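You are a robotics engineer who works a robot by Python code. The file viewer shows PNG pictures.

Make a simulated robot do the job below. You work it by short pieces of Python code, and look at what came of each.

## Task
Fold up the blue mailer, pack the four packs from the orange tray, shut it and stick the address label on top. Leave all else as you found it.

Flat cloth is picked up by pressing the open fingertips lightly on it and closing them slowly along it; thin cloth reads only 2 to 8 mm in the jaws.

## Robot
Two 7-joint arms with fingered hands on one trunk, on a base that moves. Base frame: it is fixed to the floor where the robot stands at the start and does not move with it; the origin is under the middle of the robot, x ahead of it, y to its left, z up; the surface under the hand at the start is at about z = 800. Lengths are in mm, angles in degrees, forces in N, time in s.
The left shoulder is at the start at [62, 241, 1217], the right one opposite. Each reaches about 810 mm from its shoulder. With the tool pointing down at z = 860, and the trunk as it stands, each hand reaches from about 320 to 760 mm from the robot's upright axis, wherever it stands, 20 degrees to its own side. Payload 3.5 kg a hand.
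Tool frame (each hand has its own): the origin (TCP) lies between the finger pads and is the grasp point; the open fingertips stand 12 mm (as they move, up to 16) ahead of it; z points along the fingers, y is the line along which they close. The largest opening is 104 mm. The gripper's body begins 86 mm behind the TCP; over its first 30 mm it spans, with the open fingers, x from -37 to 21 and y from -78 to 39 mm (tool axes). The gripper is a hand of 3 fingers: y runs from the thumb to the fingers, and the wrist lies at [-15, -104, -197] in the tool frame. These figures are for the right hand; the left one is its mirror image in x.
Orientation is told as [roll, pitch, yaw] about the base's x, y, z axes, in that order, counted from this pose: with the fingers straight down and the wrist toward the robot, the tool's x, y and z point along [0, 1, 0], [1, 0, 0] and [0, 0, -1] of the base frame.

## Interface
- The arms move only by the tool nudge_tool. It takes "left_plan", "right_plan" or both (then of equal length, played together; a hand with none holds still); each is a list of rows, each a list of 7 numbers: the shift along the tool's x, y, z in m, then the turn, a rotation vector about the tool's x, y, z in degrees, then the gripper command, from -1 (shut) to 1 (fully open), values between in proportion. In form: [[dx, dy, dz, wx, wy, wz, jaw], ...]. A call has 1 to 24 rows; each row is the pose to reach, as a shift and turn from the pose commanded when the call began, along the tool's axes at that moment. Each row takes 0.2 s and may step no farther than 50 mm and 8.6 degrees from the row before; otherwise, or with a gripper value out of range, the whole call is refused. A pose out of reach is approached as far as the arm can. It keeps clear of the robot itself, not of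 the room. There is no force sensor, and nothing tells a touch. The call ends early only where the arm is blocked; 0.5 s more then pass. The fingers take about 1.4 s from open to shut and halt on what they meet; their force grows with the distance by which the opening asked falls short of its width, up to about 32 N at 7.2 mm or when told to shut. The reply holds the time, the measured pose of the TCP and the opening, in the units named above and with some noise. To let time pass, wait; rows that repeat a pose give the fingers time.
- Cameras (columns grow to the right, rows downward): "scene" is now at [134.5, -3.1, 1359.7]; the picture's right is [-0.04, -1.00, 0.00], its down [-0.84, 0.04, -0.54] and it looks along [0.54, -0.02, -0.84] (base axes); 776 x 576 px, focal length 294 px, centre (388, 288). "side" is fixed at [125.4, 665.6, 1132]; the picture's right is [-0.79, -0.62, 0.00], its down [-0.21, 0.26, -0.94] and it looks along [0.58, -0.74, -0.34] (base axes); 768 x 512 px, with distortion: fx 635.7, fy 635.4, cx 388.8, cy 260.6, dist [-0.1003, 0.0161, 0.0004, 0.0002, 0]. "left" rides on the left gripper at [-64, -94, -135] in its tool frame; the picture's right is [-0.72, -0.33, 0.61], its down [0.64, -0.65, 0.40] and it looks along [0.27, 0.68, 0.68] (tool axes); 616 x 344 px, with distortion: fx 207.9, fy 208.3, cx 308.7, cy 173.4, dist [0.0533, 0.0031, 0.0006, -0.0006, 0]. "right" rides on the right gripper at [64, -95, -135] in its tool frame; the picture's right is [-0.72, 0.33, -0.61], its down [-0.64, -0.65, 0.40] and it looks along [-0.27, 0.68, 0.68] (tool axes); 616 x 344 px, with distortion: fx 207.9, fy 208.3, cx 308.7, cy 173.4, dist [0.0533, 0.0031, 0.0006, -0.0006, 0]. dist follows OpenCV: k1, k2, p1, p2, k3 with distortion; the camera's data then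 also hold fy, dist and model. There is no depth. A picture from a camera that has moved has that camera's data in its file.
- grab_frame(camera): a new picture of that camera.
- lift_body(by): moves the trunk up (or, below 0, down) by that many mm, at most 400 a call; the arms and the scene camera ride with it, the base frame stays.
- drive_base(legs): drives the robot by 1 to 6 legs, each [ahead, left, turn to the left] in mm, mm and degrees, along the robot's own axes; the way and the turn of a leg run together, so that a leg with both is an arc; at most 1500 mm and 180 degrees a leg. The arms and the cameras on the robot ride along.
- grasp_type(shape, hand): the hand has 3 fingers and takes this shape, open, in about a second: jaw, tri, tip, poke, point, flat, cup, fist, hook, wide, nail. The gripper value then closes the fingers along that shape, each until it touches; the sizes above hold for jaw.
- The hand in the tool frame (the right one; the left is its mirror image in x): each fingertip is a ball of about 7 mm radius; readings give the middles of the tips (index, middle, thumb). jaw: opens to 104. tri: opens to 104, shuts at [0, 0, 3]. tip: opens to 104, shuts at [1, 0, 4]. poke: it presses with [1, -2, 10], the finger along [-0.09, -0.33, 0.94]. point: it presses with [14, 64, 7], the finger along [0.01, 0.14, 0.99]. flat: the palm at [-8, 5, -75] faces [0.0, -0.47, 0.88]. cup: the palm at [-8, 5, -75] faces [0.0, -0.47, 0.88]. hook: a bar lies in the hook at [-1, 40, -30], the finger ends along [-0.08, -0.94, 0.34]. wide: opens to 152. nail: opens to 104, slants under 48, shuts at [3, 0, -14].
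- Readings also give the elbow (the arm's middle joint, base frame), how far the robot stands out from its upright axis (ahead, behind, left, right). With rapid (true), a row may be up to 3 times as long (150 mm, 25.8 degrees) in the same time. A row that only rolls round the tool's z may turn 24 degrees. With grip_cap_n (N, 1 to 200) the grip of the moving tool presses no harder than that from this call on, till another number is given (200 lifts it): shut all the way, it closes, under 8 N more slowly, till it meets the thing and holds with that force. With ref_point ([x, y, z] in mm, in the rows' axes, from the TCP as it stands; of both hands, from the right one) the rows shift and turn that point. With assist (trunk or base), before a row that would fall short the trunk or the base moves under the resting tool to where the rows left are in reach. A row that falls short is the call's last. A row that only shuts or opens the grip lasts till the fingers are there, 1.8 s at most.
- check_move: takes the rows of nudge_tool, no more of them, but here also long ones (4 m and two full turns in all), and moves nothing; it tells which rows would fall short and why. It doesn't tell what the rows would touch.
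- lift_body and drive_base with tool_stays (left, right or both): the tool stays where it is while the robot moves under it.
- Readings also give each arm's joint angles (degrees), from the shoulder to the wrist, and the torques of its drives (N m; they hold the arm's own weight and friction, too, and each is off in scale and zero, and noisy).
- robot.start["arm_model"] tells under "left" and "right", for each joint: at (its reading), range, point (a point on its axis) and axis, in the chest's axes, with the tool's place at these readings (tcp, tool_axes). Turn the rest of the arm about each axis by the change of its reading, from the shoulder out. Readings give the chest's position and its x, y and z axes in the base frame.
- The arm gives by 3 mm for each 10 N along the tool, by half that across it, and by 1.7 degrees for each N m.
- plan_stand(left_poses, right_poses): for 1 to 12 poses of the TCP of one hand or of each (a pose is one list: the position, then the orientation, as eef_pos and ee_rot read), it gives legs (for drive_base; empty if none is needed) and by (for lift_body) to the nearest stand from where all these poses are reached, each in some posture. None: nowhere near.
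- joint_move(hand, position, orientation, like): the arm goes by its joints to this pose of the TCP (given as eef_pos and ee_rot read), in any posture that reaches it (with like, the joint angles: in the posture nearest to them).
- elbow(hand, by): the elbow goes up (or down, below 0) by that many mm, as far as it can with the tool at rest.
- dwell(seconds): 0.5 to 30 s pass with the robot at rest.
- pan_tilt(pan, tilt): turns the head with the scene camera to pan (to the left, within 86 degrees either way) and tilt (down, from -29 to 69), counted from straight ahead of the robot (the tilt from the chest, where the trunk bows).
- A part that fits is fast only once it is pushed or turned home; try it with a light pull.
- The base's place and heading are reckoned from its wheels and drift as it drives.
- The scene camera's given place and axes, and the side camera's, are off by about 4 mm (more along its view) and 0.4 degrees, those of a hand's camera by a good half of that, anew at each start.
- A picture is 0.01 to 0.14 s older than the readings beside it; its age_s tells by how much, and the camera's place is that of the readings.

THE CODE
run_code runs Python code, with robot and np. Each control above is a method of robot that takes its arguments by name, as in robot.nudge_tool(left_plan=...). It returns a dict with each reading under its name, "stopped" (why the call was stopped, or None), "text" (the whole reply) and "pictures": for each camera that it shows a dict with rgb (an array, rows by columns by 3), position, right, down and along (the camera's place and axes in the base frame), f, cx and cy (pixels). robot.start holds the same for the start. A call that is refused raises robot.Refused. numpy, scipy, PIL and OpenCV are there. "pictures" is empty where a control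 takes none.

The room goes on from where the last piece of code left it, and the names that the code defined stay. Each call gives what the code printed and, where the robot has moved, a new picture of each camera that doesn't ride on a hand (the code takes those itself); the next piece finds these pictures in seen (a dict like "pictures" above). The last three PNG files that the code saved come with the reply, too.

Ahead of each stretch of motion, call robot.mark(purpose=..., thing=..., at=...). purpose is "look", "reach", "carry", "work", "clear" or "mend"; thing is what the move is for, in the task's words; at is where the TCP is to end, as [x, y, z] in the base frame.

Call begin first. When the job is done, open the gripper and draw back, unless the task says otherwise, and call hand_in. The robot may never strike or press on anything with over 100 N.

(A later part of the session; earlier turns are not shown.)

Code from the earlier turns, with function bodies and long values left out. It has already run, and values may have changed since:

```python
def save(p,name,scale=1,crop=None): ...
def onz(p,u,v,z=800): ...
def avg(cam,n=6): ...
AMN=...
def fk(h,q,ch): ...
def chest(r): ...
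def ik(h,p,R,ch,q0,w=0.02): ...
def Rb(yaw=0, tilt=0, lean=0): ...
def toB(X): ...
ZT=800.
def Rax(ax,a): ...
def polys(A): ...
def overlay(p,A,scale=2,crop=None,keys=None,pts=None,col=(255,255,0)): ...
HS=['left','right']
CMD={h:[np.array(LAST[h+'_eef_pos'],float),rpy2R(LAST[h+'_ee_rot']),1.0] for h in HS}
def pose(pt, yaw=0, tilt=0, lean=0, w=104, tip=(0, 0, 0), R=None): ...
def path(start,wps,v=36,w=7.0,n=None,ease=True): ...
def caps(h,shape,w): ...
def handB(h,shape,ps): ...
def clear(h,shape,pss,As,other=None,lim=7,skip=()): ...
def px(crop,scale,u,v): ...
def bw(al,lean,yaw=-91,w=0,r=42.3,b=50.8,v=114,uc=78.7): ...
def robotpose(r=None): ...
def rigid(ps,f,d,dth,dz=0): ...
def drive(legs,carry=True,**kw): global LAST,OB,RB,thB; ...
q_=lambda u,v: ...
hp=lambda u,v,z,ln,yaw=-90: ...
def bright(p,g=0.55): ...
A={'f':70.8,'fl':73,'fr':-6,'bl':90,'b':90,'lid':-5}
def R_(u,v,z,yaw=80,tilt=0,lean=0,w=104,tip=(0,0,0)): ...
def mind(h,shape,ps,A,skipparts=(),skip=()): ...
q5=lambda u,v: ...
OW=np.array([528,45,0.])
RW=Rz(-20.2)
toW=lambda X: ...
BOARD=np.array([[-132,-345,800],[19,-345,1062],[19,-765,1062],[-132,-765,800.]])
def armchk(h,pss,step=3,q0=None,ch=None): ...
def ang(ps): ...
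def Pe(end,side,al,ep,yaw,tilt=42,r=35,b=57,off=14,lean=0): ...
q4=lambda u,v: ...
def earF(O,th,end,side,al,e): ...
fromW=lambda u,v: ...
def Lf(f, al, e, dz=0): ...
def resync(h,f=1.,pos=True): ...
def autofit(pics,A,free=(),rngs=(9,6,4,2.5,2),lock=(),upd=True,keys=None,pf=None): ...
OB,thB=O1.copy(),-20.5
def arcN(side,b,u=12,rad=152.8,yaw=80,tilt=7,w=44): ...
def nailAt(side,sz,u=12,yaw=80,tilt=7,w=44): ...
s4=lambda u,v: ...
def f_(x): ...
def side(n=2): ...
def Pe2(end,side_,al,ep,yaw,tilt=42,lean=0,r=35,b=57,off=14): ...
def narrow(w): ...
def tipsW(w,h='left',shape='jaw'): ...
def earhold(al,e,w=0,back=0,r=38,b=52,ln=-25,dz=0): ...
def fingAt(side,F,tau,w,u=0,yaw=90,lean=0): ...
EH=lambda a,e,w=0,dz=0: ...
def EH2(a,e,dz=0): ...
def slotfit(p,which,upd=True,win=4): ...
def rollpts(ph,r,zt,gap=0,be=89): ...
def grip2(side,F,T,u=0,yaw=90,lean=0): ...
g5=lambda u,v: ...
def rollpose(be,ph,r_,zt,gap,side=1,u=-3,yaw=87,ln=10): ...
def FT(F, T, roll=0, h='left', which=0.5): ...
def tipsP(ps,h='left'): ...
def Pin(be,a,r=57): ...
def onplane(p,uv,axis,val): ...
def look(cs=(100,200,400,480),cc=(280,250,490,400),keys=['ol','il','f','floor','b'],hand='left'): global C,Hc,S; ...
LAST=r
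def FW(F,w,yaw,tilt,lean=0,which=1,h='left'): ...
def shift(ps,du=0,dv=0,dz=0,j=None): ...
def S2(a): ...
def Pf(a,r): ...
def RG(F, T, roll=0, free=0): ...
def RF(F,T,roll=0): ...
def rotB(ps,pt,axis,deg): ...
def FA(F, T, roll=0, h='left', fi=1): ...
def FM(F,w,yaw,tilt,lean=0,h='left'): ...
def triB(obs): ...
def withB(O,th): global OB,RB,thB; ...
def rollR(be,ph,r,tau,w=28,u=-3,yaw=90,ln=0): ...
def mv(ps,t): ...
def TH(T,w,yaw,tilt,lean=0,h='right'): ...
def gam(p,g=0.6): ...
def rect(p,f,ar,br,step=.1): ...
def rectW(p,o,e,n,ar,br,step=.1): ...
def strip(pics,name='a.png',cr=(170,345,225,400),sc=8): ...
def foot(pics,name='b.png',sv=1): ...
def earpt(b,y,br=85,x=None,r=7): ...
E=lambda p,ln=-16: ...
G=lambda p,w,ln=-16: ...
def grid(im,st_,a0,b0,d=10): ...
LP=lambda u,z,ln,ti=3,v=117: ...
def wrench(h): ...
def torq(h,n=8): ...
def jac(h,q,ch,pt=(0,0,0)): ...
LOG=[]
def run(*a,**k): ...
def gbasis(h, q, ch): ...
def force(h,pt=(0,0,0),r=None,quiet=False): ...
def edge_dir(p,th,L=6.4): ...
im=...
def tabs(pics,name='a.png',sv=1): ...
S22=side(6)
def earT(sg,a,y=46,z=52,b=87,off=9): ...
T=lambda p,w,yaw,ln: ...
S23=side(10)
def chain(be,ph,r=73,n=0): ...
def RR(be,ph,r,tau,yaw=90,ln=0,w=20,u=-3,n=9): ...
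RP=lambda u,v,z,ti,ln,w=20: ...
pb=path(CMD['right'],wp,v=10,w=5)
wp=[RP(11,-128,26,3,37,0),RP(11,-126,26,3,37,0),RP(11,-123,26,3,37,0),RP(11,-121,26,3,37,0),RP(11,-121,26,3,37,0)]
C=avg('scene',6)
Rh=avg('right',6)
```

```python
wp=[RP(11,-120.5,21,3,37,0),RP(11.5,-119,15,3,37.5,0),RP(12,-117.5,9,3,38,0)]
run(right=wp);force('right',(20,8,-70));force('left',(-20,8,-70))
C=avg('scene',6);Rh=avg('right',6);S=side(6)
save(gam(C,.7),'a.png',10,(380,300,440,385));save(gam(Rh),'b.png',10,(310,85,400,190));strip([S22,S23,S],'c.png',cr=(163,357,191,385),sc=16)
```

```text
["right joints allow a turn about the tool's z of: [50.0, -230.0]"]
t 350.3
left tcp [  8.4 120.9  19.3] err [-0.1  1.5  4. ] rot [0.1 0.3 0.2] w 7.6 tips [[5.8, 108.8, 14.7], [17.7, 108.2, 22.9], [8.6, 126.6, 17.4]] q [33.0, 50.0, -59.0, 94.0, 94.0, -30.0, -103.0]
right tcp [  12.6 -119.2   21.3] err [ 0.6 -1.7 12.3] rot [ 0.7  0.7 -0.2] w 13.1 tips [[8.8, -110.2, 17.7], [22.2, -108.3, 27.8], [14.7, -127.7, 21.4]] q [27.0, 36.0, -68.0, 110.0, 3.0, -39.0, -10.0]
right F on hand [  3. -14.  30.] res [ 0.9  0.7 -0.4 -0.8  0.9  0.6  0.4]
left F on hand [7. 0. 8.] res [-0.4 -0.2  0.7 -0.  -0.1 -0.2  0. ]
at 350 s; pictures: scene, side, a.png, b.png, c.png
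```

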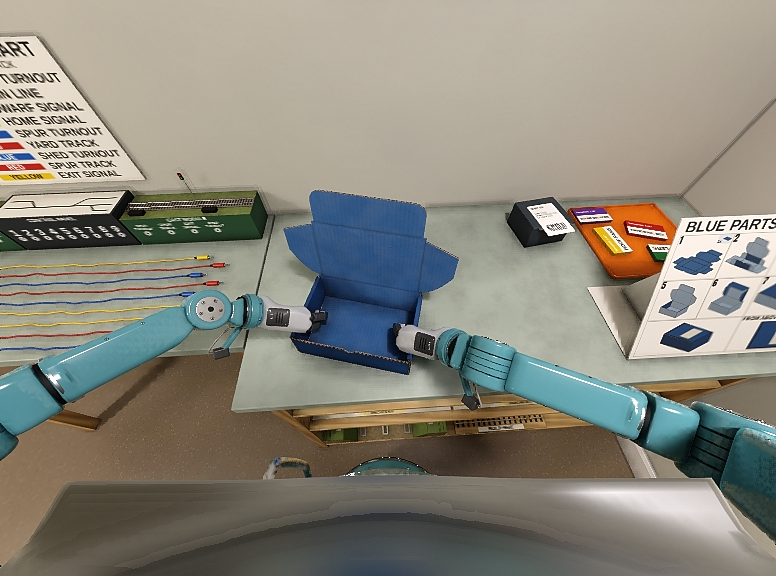

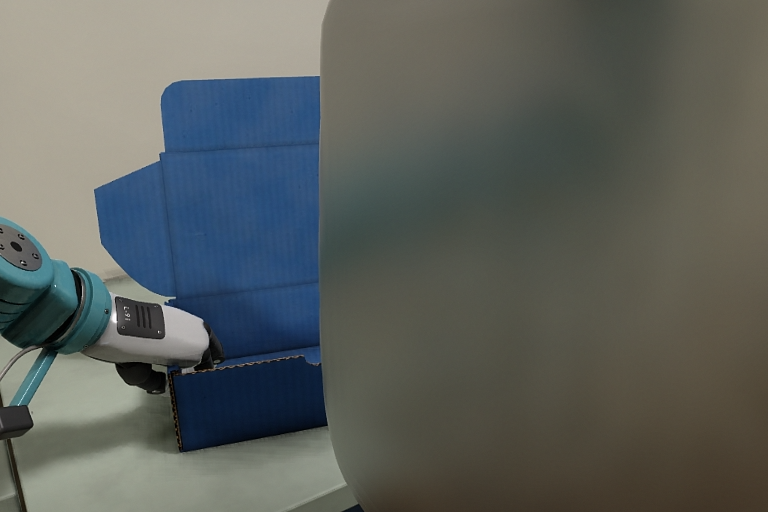

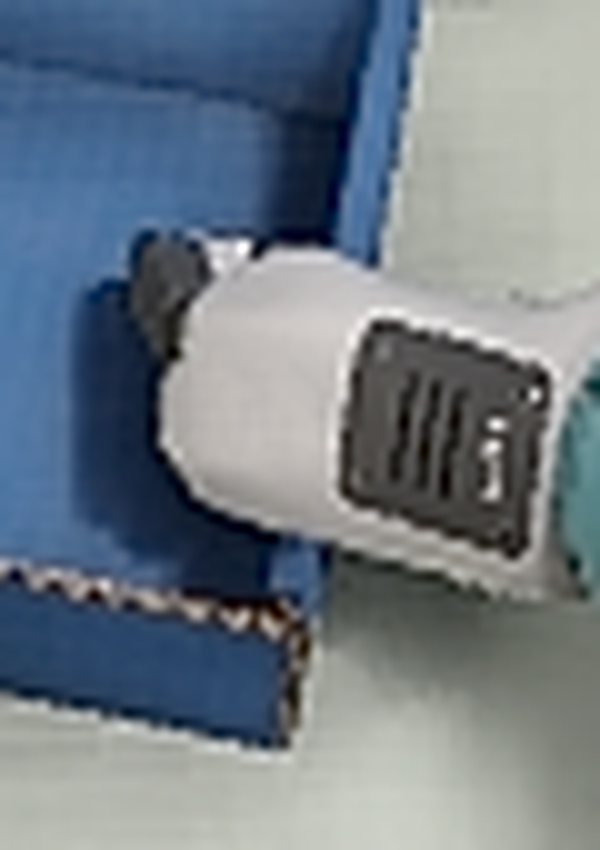

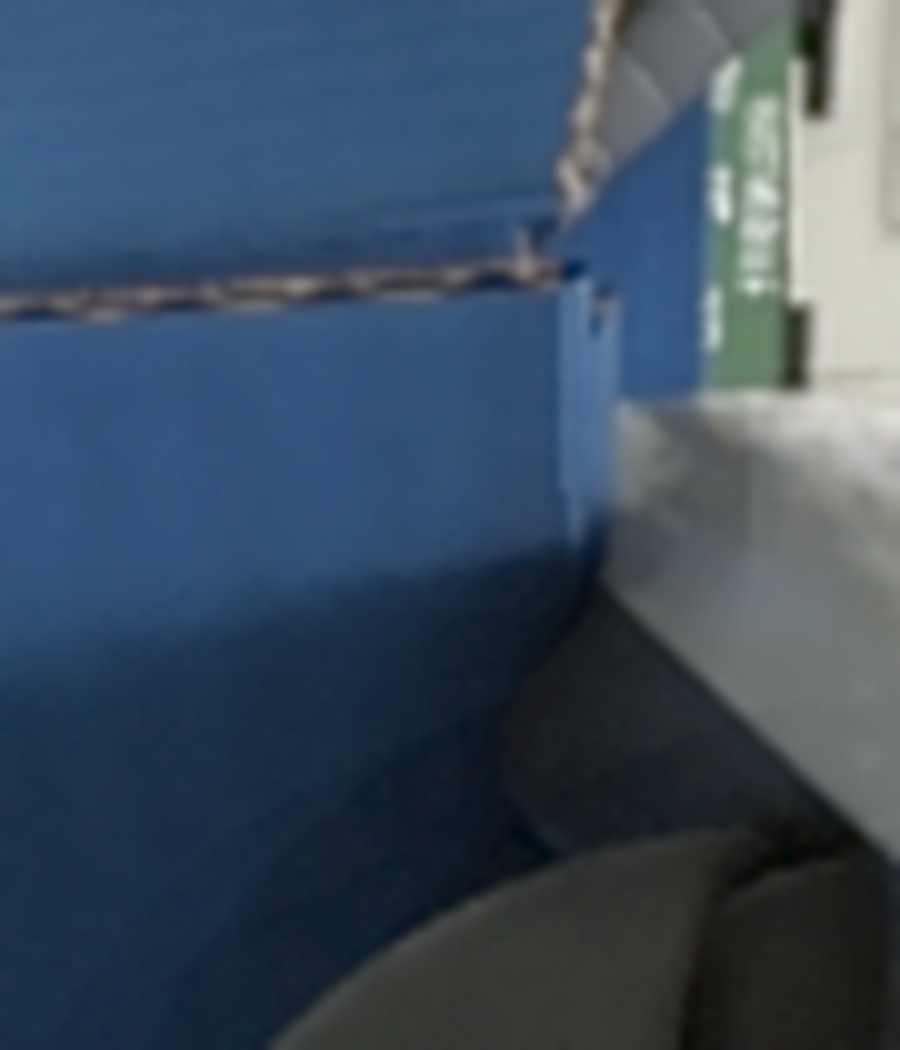

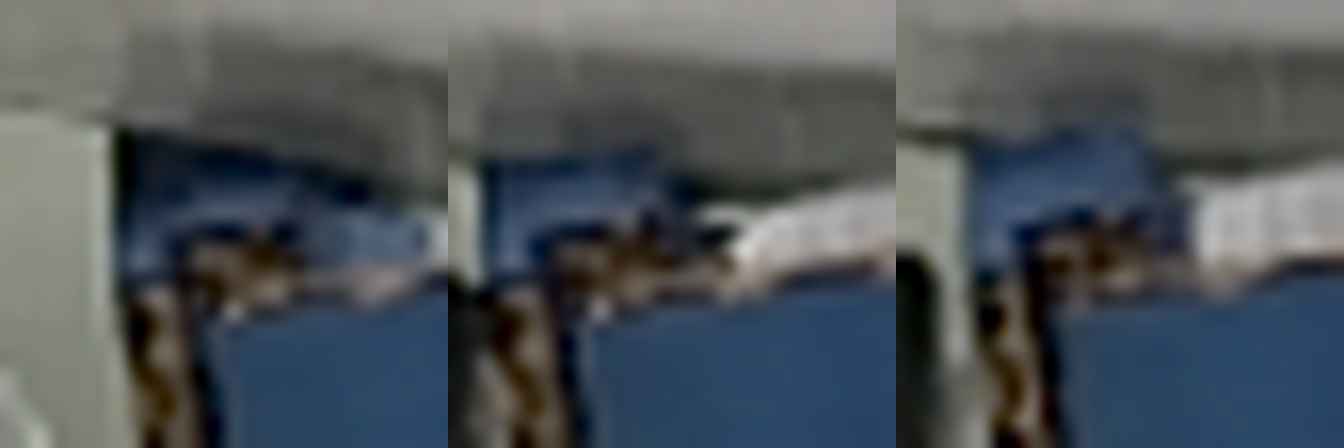

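```python
wp=[RP(12,-117.7,6.5,3,38.5,0),RP(12,-118,4,3,39,0)]
L0=CMD['left'];c=toB(L0[0])-[0,0,ZT]
lp=[shift(rotB(L0,c,(0,1,0),-a),du=du,dv=dv,dz=dz) for a,du,dv,dz in ((.7,.5,-1,-5),(1.5,1,-2.2,-10))]
run(left=lp,right=wp);force('right',(20,8,-70));force('left',(-20,8,-70))
C=avg('scene',6);Rh=avg('right',6);S=side(6);Hc=avg('left',6)
save(gam(C,.7),'a.png',6,(285,280,440,385));save(gam(Rh),'b.png',10,(310,85,400,190));strip([S22,S23,S],'c.png',cr=(163,357,191,385),sc=16)
```

```text
["left joints allow a turn about the tool's z of: [220.0, -120.0]", "right joints allow a turn about the tool's z of: [50.0, -230.0]"]
t 351.0
left tcp [  9.7 118.3  19.6] err [ 0.1  1.2 14.3] rot [-0.1  0.9  0.6] w 7.5 tips [[3.5, 108.1, 11.8], [19.8, 107.2, 23.1], [9.4, 125.1, 16.7]] q [32.0, 49.0, -58.0, 94.0, 94.0, -29.0, -104.0]
right tcp [  11.5 -118.6   18.8] err [-0.5 -0.6 14.8] rot [ 0.7  1.5 -0.7] w 13.1 tips [[7.8, -109.6, 15.2], [21.2, -107.8, 25.4], [15.2, -126.8, 19.2]] q [27.0, 36.0, -68.0, 110.0, 3.0, -39.0, -10.0]
right F on hand [  4. -15.  37.] res [ 0.8  0.6 -0.1 -0.9  1.1  0.5  0.4]
left F on hand [ 6.  2. 31.] res [ 0.9 -0.5 -0.1 -0.6 -0.2 -0.6  0.3]
at 351 s; pictures: scene, side, a.png, b.png, c.png
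```

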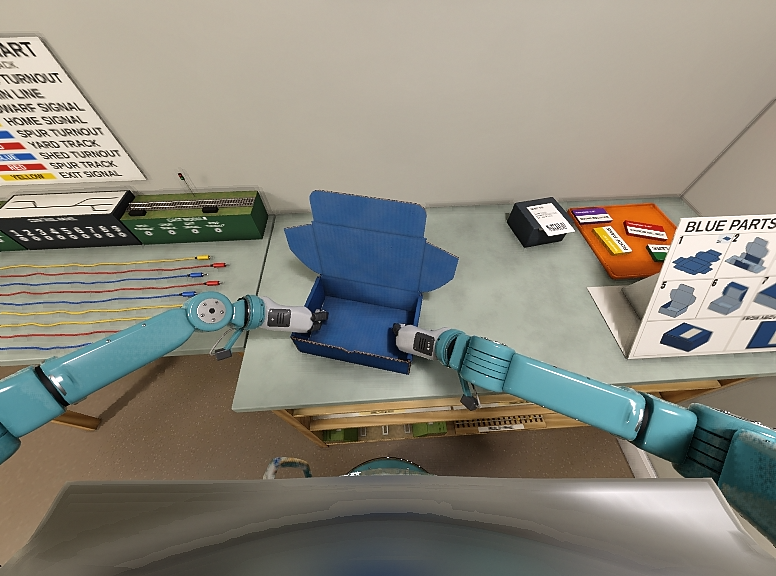

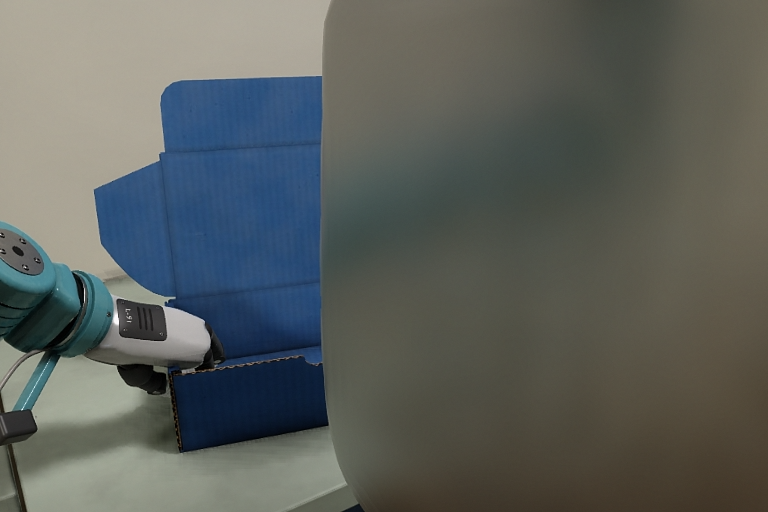

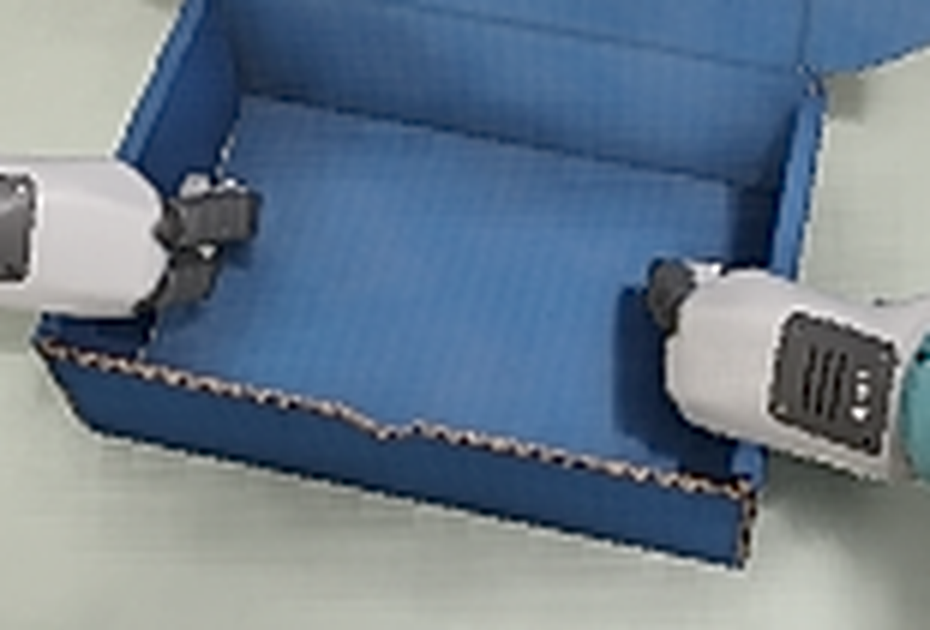

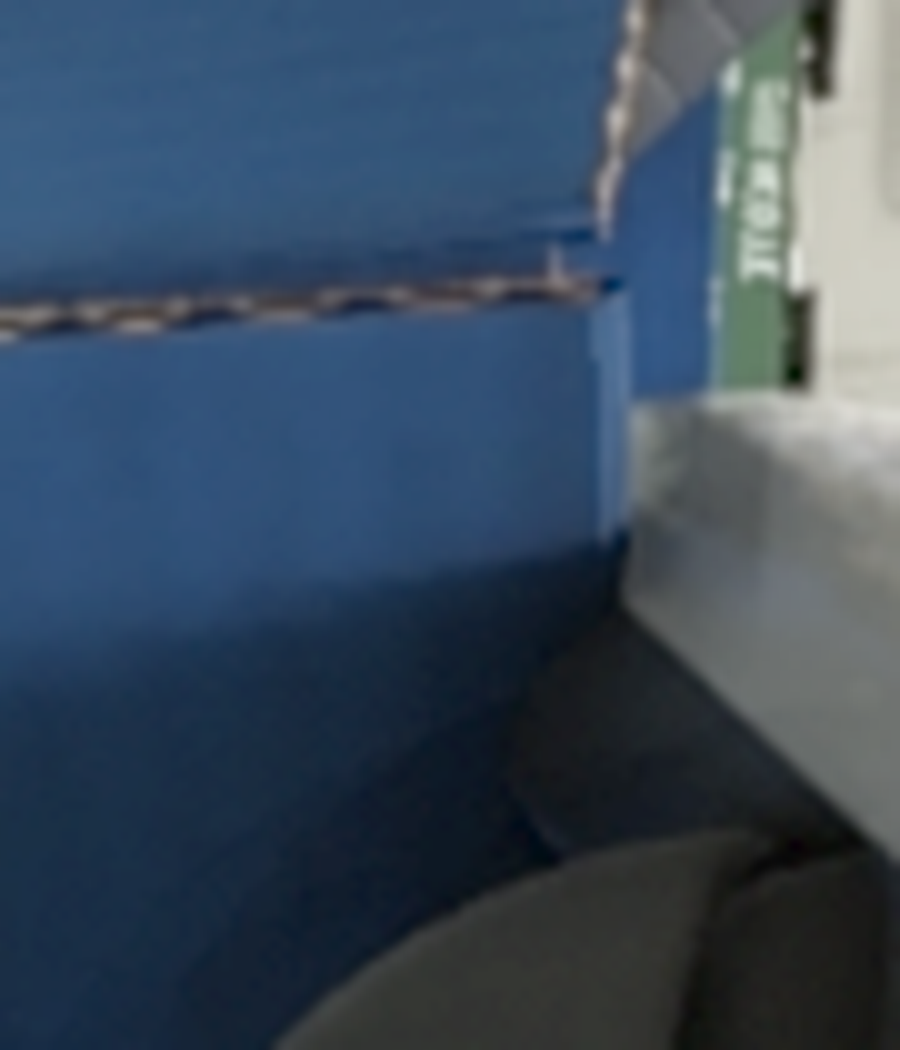

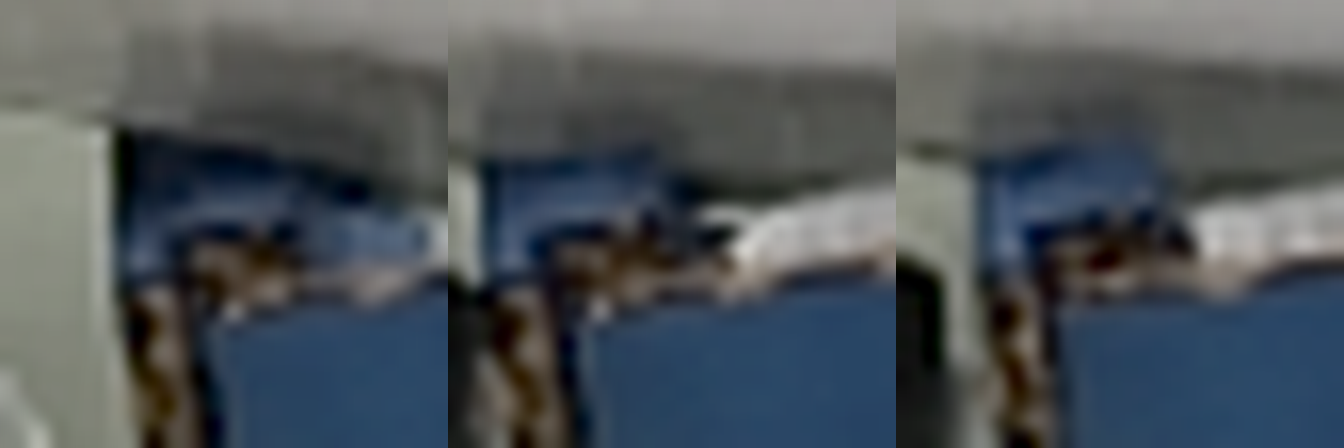

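```python
import inspect
ps=avg('scene',3); save(ps,'s.png',2,(150,150,650,520))
pl=avg('left',3); save(pl,'l.png',2)
pr=avg('right',3); save(pr,'r.png',2)
```

```text
at 351 s; pictures: s.png, l.png, r.png
```

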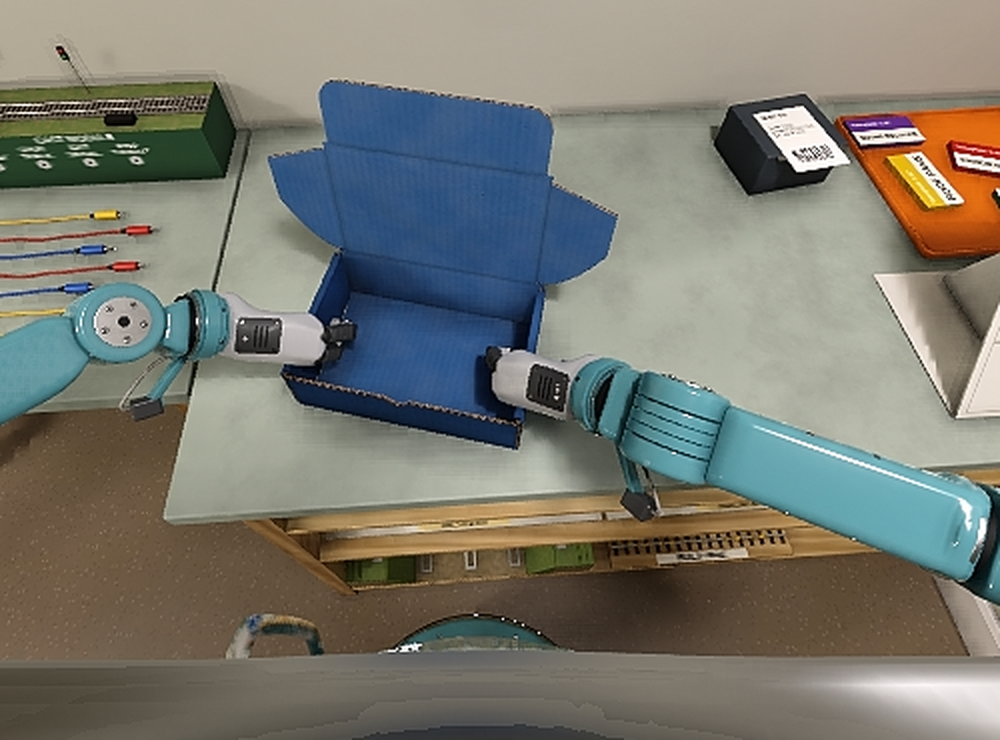

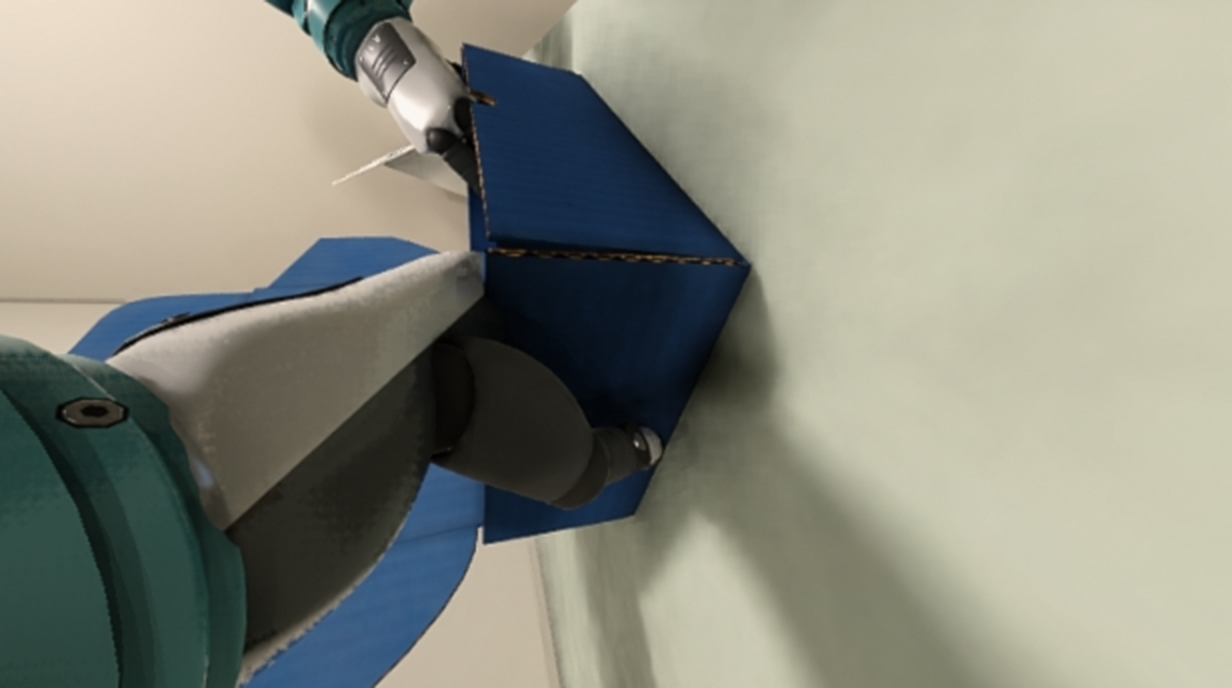

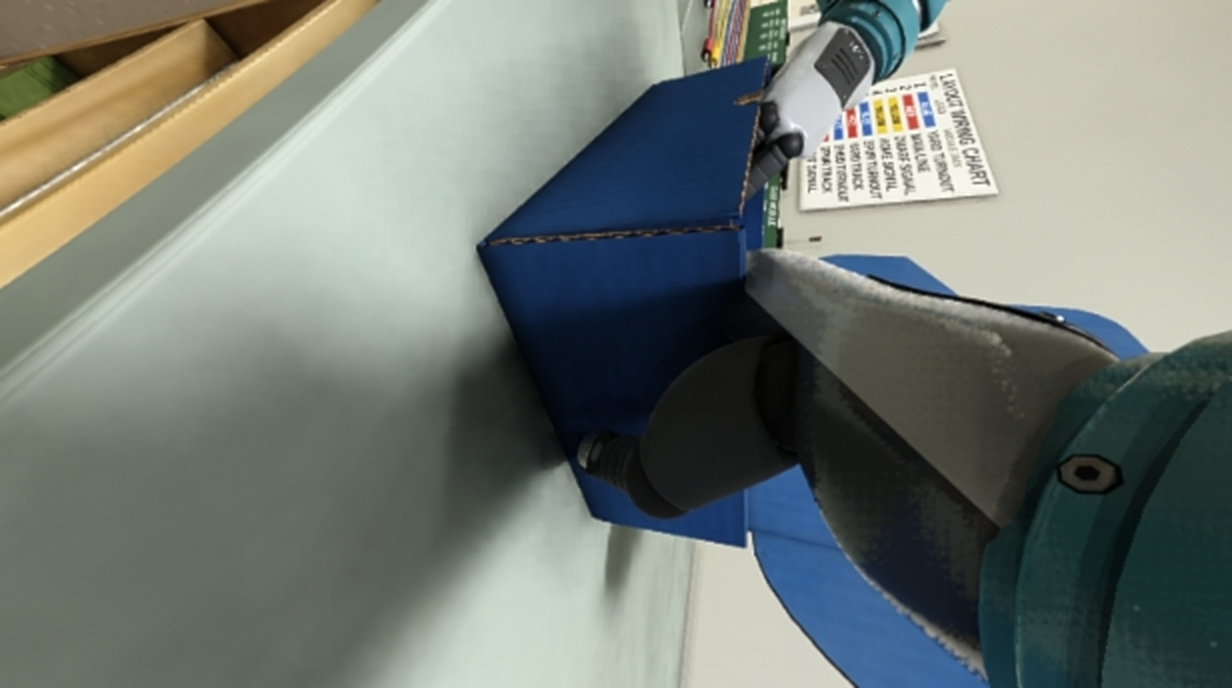

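```python
ps=avg('scene',8); sd=side(6)
save(ps,'s.png',5,(480,170,776,400)); save(sd,'sd.png',1.5)
p0=robot.start['pictures']['scene']; save(p0,'s0.png',4,(380,120,776,400))
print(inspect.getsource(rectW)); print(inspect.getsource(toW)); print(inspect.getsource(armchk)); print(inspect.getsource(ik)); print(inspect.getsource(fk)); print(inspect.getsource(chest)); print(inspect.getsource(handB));print(BOARD)
print(LAST['text'])
```

```text
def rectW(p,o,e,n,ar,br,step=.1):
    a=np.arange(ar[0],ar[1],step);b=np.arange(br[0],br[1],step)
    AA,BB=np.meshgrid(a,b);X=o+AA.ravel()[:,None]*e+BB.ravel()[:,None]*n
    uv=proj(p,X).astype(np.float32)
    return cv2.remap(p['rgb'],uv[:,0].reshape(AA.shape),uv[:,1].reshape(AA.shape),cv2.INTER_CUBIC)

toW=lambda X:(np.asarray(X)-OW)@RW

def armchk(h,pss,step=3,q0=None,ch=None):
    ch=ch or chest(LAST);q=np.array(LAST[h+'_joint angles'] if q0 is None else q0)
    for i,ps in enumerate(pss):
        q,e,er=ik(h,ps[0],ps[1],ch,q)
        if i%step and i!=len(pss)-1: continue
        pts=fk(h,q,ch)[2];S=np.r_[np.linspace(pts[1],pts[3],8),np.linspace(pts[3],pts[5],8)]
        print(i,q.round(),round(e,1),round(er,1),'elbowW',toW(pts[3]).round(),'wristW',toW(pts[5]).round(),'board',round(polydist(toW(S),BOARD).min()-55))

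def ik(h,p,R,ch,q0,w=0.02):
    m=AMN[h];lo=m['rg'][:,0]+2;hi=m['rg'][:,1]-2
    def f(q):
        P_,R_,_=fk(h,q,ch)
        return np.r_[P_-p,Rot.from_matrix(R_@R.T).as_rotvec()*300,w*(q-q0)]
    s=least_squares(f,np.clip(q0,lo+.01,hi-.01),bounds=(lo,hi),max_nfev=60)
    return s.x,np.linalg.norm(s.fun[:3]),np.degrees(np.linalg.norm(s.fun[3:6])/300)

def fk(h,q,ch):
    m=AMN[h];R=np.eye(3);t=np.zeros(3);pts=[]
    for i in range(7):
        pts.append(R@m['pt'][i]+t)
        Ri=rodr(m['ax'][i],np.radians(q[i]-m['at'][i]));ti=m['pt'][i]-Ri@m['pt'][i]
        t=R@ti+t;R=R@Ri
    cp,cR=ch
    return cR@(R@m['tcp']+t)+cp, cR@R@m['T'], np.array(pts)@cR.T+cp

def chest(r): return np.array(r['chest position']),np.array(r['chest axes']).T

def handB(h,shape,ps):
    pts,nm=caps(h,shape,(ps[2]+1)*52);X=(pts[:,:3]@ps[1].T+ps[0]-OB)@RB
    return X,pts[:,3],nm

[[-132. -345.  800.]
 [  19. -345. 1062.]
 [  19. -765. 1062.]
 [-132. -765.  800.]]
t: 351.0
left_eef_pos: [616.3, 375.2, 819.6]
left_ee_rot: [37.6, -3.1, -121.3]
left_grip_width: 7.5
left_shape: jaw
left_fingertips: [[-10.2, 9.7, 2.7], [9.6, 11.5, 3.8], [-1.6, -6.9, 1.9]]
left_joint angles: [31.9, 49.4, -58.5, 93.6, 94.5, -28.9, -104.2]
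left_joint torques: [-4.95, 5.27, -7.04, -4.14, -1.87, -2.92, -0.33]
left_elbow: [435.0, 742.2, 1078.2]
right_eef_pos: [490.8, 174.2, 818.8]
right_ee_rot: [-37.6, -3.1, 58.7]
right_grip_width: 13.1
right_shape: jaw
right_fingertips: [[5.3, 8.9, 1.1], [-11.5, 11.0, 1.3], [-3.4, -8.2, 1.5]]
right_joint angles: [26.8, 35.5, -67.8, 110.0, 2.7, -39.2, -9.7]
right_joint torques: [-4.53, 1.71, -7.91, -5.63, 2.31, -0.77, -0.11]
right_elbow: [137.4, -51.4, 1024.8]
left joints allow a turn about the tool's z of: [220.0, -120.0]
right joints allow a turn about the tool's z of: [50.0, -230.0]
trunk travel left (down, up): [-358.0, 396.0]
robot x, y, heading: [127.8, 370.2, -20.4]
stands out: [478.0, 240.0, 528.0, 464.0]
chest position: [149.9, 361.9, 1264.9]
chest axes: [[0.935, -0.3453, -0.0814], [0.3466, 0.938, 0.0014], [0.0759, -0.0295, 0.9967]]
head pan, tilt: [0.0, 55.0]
at 351 s; pictures: s.png, sd.png, s0.png
```

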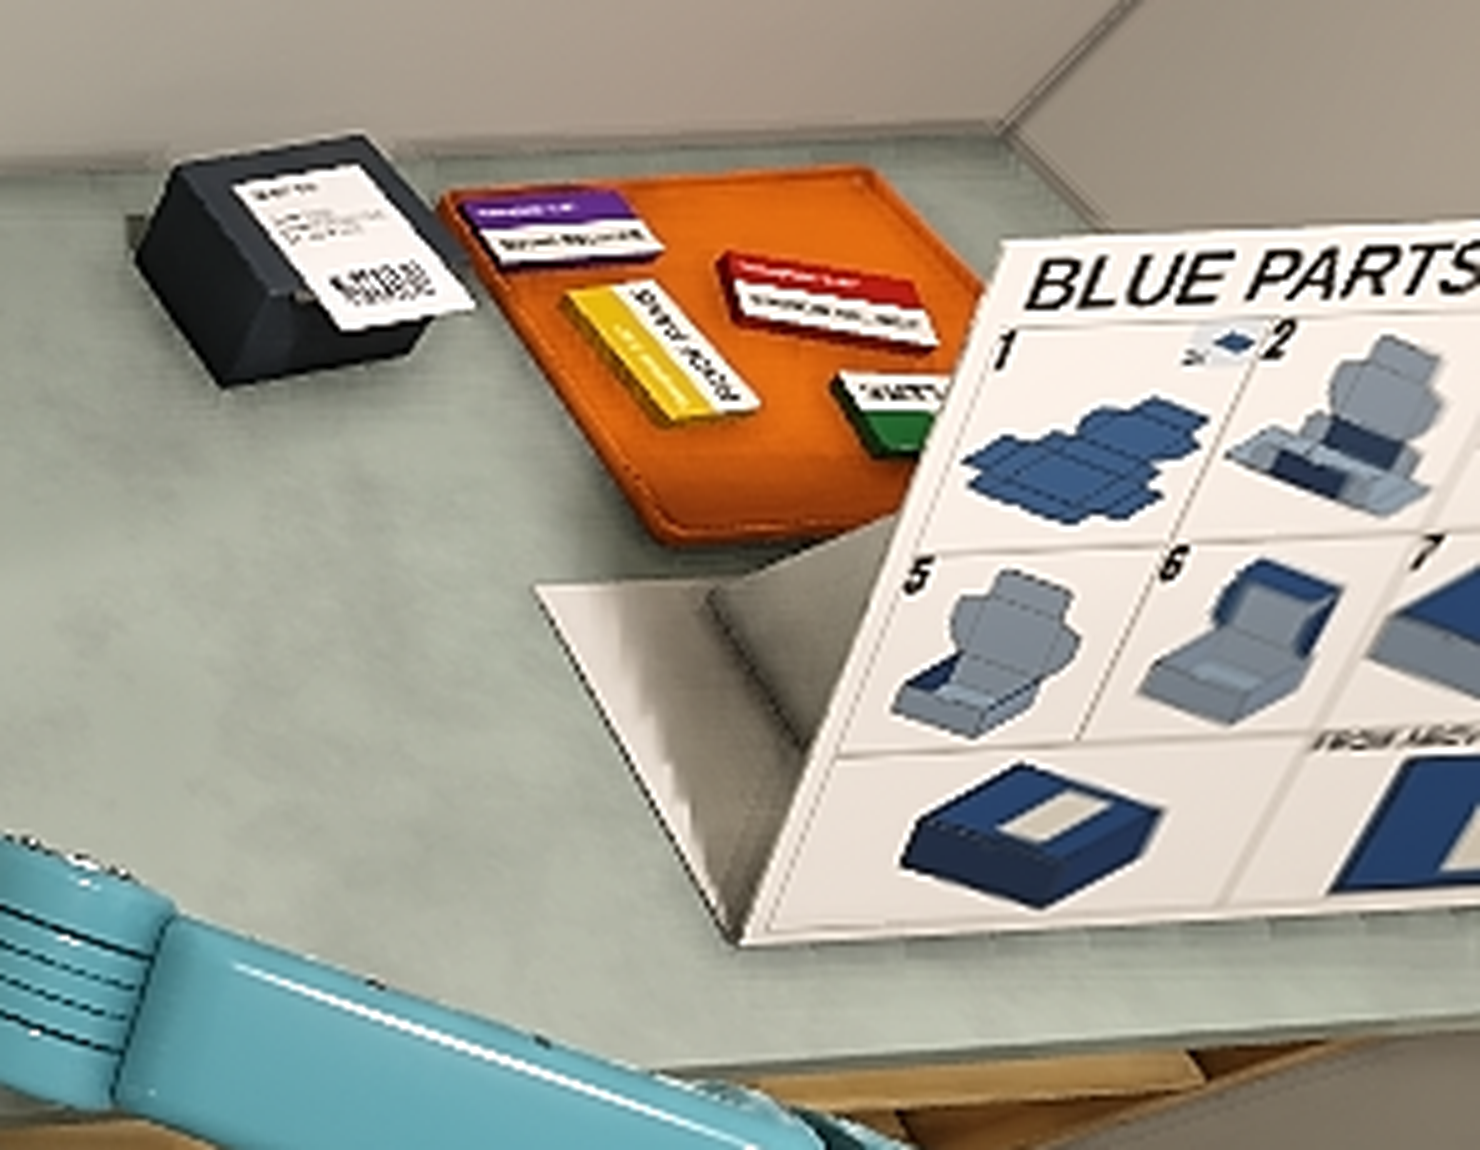

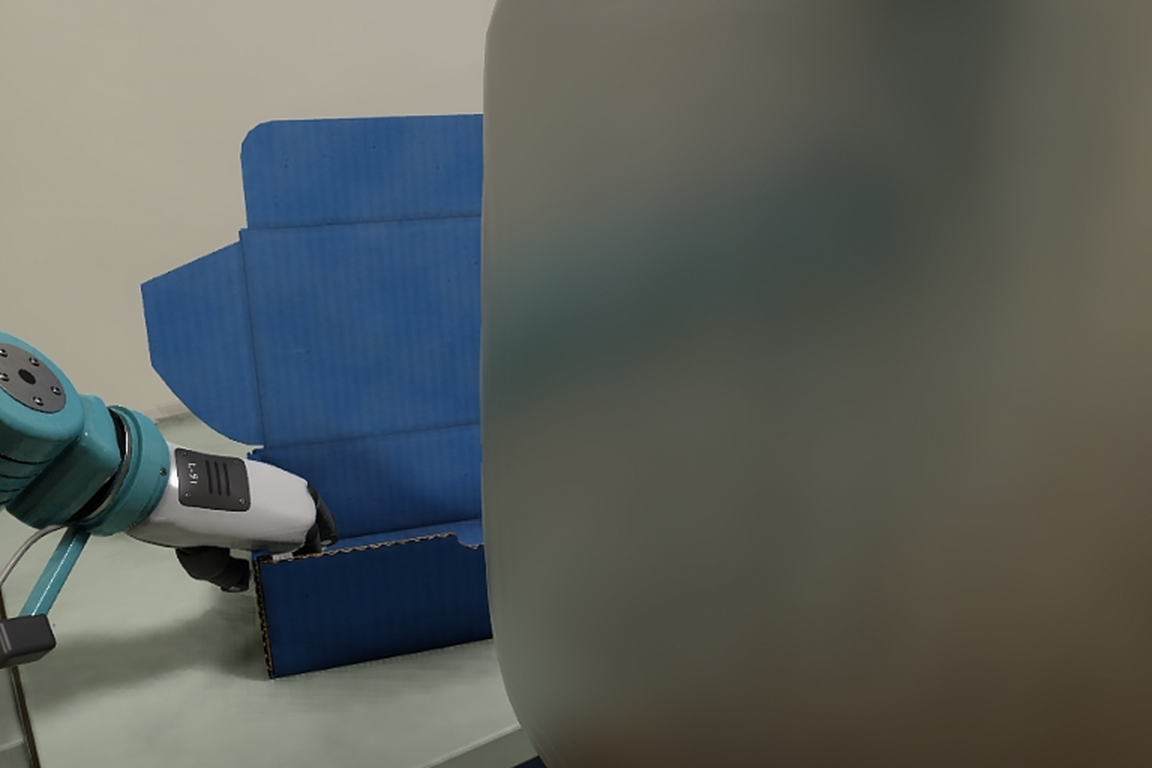

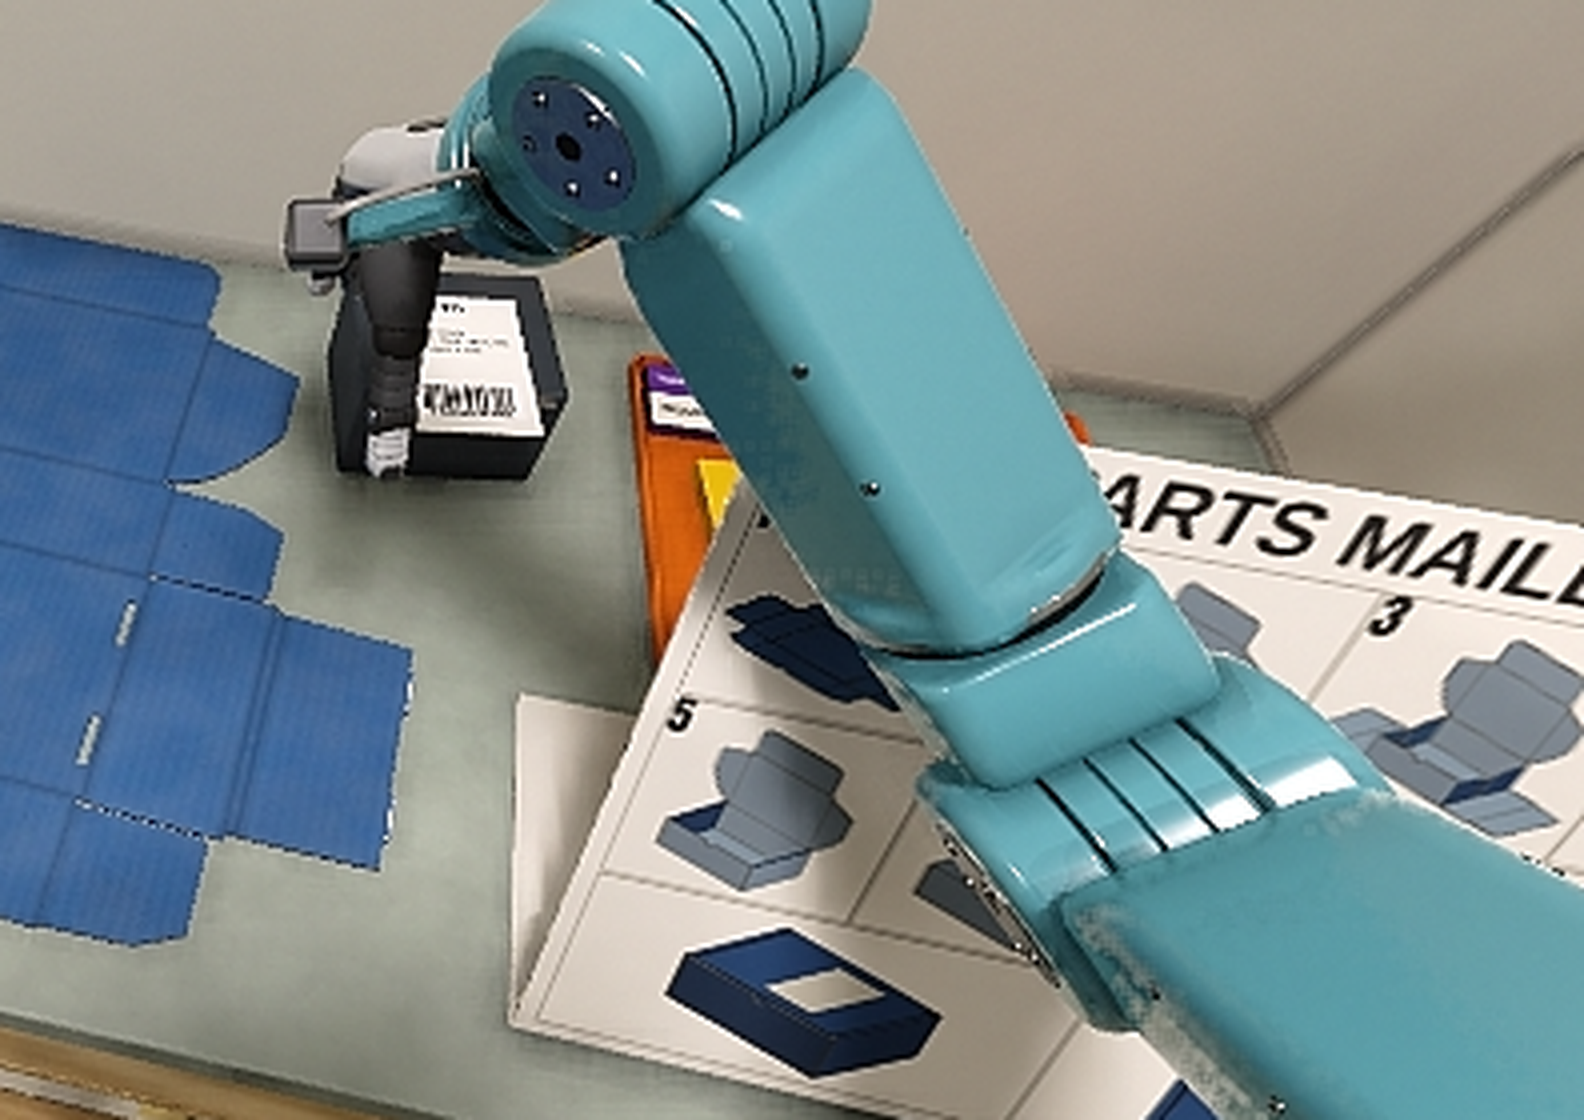

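```python
cr=(480,170,776,400)
def Wz(u,v,z): return toW(onz(ps,*px(cr,5,u,v),z))
PK={'purple':[(464,197),(620,190),(665,252),(503,264)],'yellow':[(566,292),(660,281),(763,406),(673,420)],'red':[(728,251),(917,281),(941,345),(745,316)],'green':[(840,373),(950,375),(920,447),(882,448)]}
for k,c in PK.items():
    X=np.array([Wz(u,v,816) for u,v in c]);print(k,X[:,:2].round().tolist(),X.mean(0).round(),[round(np.linalg.norm(X[i]-X[(i+1)%4])) for i in range(4)])
print('tray',[Wz(u,v,812)[:2].round().tolist() for u,v in [(436,190),(872,165),(660,545),(985,290)]])
print('disp bottom',[Wz(u,v,801)[:2].round().tolist() for u,v in [(135,260),(225,388),(408,357)]])
print('corner',[Wz(u,v,801)[:2].round().tolist() for u,v in [(1000,125),(1110,222)]])
im=rectW(ps,fromW([400,-150,816]),RW@np.array([0,-1.,0]),RW@np.array([-1.,0,0]),(0,600),(0,400),.5);save(im,'a.png')
print('robotW',toW(np.r_[robotpose()[0][:2],0]),'boxW',toW(OB))
for h in HS: print(h,AMN[h]['rg'].tolist())
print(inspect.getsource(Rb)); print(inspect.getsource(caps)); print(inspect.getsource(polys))
```

```text
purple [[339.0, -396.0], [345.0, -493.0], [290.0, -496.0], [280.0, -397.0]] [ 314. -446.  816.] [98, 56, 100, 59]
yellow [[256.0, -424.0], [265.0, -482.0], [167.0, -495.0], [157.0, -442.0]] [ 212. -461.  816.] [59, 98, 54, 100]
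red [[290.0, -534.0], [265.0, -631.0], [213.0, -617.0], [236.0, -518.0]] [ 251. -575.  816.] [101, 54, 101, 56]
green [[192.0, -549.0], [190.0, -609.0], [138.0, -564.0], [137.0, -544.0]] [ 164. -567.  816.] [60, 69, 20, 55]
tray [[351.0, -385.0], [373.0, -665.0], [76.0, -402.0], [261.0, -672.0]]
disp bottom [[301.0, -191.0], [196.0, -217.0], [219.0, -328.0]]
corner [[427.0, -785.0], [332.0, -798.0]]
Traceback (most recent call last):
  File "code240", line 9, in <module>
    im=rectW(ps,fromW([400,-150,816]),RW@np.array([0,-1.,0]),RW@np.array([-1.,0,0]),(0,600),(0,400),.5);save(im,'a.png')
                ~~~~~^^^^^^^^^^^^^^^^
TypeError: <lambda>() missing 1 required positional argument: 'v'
at 351 s; pictures: none, as the robot has not moved
```

```python
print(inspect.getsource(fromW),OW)
fW=lambda X:OW+RW@np.asarray(X,float)
im=rectW(ps,fW([450,-150,816]),RW@np.array([0,-1.,0]),RW@np.array([-1.,0,0]),(0,700),(0,450),.5);save(im,'a.png')
print('robotW',toW(np.r_[robotpose()[0][:2],0]),'boxW',toW(OB))
for h in HS: print(h,AMN[h]['rg'].tolist(),AMN[h]['pt'].round().tolist())
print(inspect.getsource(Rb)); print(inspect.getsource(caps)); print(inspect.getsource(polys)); print(A)
print([(round(l[0]['t']),np.round(l[0]['chest position']).tolist(),l[0]['chest axes'][2],l[0]['robot x, y, heading']) for l in LOG[::12]])
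print(robot.start['chest position'],robot.start['chest axes'])
```

```text
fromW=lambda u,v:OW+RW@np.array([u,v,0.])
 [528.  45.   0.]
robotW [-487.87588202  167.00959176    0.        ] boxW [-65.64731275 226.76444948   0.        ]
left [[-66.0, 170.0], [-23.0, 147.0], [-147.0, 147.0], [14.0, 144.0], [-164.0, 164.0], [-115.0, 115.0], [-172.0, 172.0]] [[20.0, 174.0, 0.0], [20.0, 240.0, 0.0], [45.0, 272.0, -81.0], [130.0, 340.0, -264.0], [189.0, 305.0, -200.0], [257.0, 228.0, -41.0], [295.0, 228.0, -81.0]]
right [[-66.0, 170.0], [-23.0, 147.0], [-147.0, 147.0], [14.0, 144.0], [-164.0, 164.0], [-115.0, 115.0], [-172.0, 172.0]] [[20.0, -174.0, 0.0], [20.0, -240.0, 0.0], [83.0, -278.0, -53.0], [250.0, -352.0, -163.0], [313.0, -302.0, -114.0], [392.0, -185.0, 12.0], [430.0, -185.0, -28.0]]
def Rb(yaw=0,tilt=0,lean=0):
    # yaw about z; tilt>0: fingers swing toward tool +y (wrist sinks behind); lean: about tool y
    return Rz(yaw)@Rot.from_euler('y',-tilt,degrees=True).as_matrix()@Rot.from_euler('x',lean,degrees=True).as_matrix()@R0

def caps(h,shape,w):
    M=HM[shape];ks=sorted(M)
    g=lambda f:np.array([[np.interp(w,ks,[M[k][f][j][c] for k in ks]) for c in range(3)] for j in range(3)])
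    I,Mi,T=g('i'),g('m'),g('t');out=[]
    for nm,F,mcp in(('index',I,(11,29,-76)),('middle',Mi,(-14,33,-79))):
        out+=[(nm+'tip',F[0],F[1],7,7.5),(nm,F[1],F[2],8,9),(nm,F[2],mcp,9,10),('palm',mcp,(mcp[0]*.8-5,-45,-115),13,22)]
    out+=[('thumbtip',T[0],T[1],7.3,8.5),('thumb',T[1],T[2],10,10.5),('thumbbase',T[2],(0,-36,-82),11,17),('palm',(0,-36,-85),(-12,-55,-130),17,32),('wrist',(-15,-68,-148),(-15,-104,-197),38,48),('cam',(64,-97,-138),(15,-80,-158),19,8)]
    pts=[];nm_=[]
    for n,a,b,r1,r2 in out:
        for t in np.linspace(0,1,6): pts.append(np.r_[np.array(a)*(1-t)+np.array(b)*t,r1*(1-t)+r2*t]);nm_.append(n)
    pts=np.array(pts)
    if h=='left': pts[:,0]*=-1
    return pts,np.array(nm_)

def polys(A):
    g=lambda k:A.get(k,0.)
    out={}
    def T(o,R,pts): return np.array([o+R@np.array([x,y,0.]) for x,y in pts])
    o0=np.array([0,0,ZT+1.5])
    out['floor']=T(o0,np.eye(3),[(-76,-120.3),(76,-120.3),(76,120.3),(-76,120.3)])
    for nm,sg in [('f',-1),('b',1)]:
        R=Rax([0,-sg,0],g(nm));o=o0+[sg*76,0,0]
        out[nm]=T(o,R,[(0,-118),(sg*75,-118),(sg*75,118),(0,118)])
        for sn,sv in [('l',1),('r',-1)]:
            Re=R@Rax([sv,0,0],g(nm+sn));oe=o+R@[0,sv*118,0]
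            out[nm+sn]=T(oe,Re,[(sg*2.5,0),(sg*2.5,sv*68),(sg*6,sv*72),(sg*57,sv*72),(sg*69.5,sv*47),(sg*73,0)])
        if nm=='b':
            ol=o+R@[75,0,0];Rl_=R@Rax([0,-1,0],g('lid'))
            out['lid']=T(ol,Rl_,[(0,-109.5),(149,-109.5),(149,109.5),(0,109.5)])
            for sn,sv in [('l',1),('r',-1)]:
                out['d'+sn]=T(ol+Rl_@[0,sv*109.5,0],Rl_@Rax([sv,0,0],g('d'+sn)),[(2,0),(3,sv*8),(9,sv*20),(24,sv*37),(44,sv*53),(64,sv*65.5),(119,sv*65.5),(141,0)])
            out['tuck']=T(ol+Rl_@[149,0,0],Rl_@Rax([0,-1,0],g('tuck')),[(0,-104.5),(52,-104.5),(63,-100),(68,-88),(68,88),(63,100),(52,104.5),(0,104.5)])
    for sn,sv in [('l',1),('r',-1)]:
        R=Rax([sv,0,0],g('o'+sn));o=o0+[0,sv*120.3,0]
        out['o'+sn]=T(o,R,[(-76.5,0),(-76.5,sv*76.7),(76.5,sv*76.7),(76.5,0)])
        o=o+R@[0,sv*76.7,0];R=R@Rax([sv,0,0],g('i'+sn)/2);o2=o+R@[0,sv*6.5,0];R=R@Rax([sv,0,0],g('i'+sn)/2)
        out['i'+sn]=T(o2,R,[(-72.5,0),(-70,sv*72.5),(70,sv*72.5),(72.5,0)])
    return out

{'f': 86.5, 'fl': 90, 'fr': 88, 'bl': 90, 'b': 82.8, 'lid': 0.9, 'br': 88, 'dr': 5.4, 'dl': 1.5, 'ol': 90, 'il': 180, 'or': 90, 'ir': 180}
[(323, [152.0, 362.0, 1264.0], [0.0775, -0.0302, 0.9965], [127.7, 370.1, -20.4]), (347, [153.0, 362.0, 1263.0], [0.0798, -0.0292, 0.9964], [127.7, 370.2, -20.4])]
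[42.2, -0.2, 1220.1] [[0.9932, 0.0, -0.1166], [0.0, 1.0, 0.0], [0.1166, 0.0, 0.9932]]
at 351 s; pictures: a.png
```

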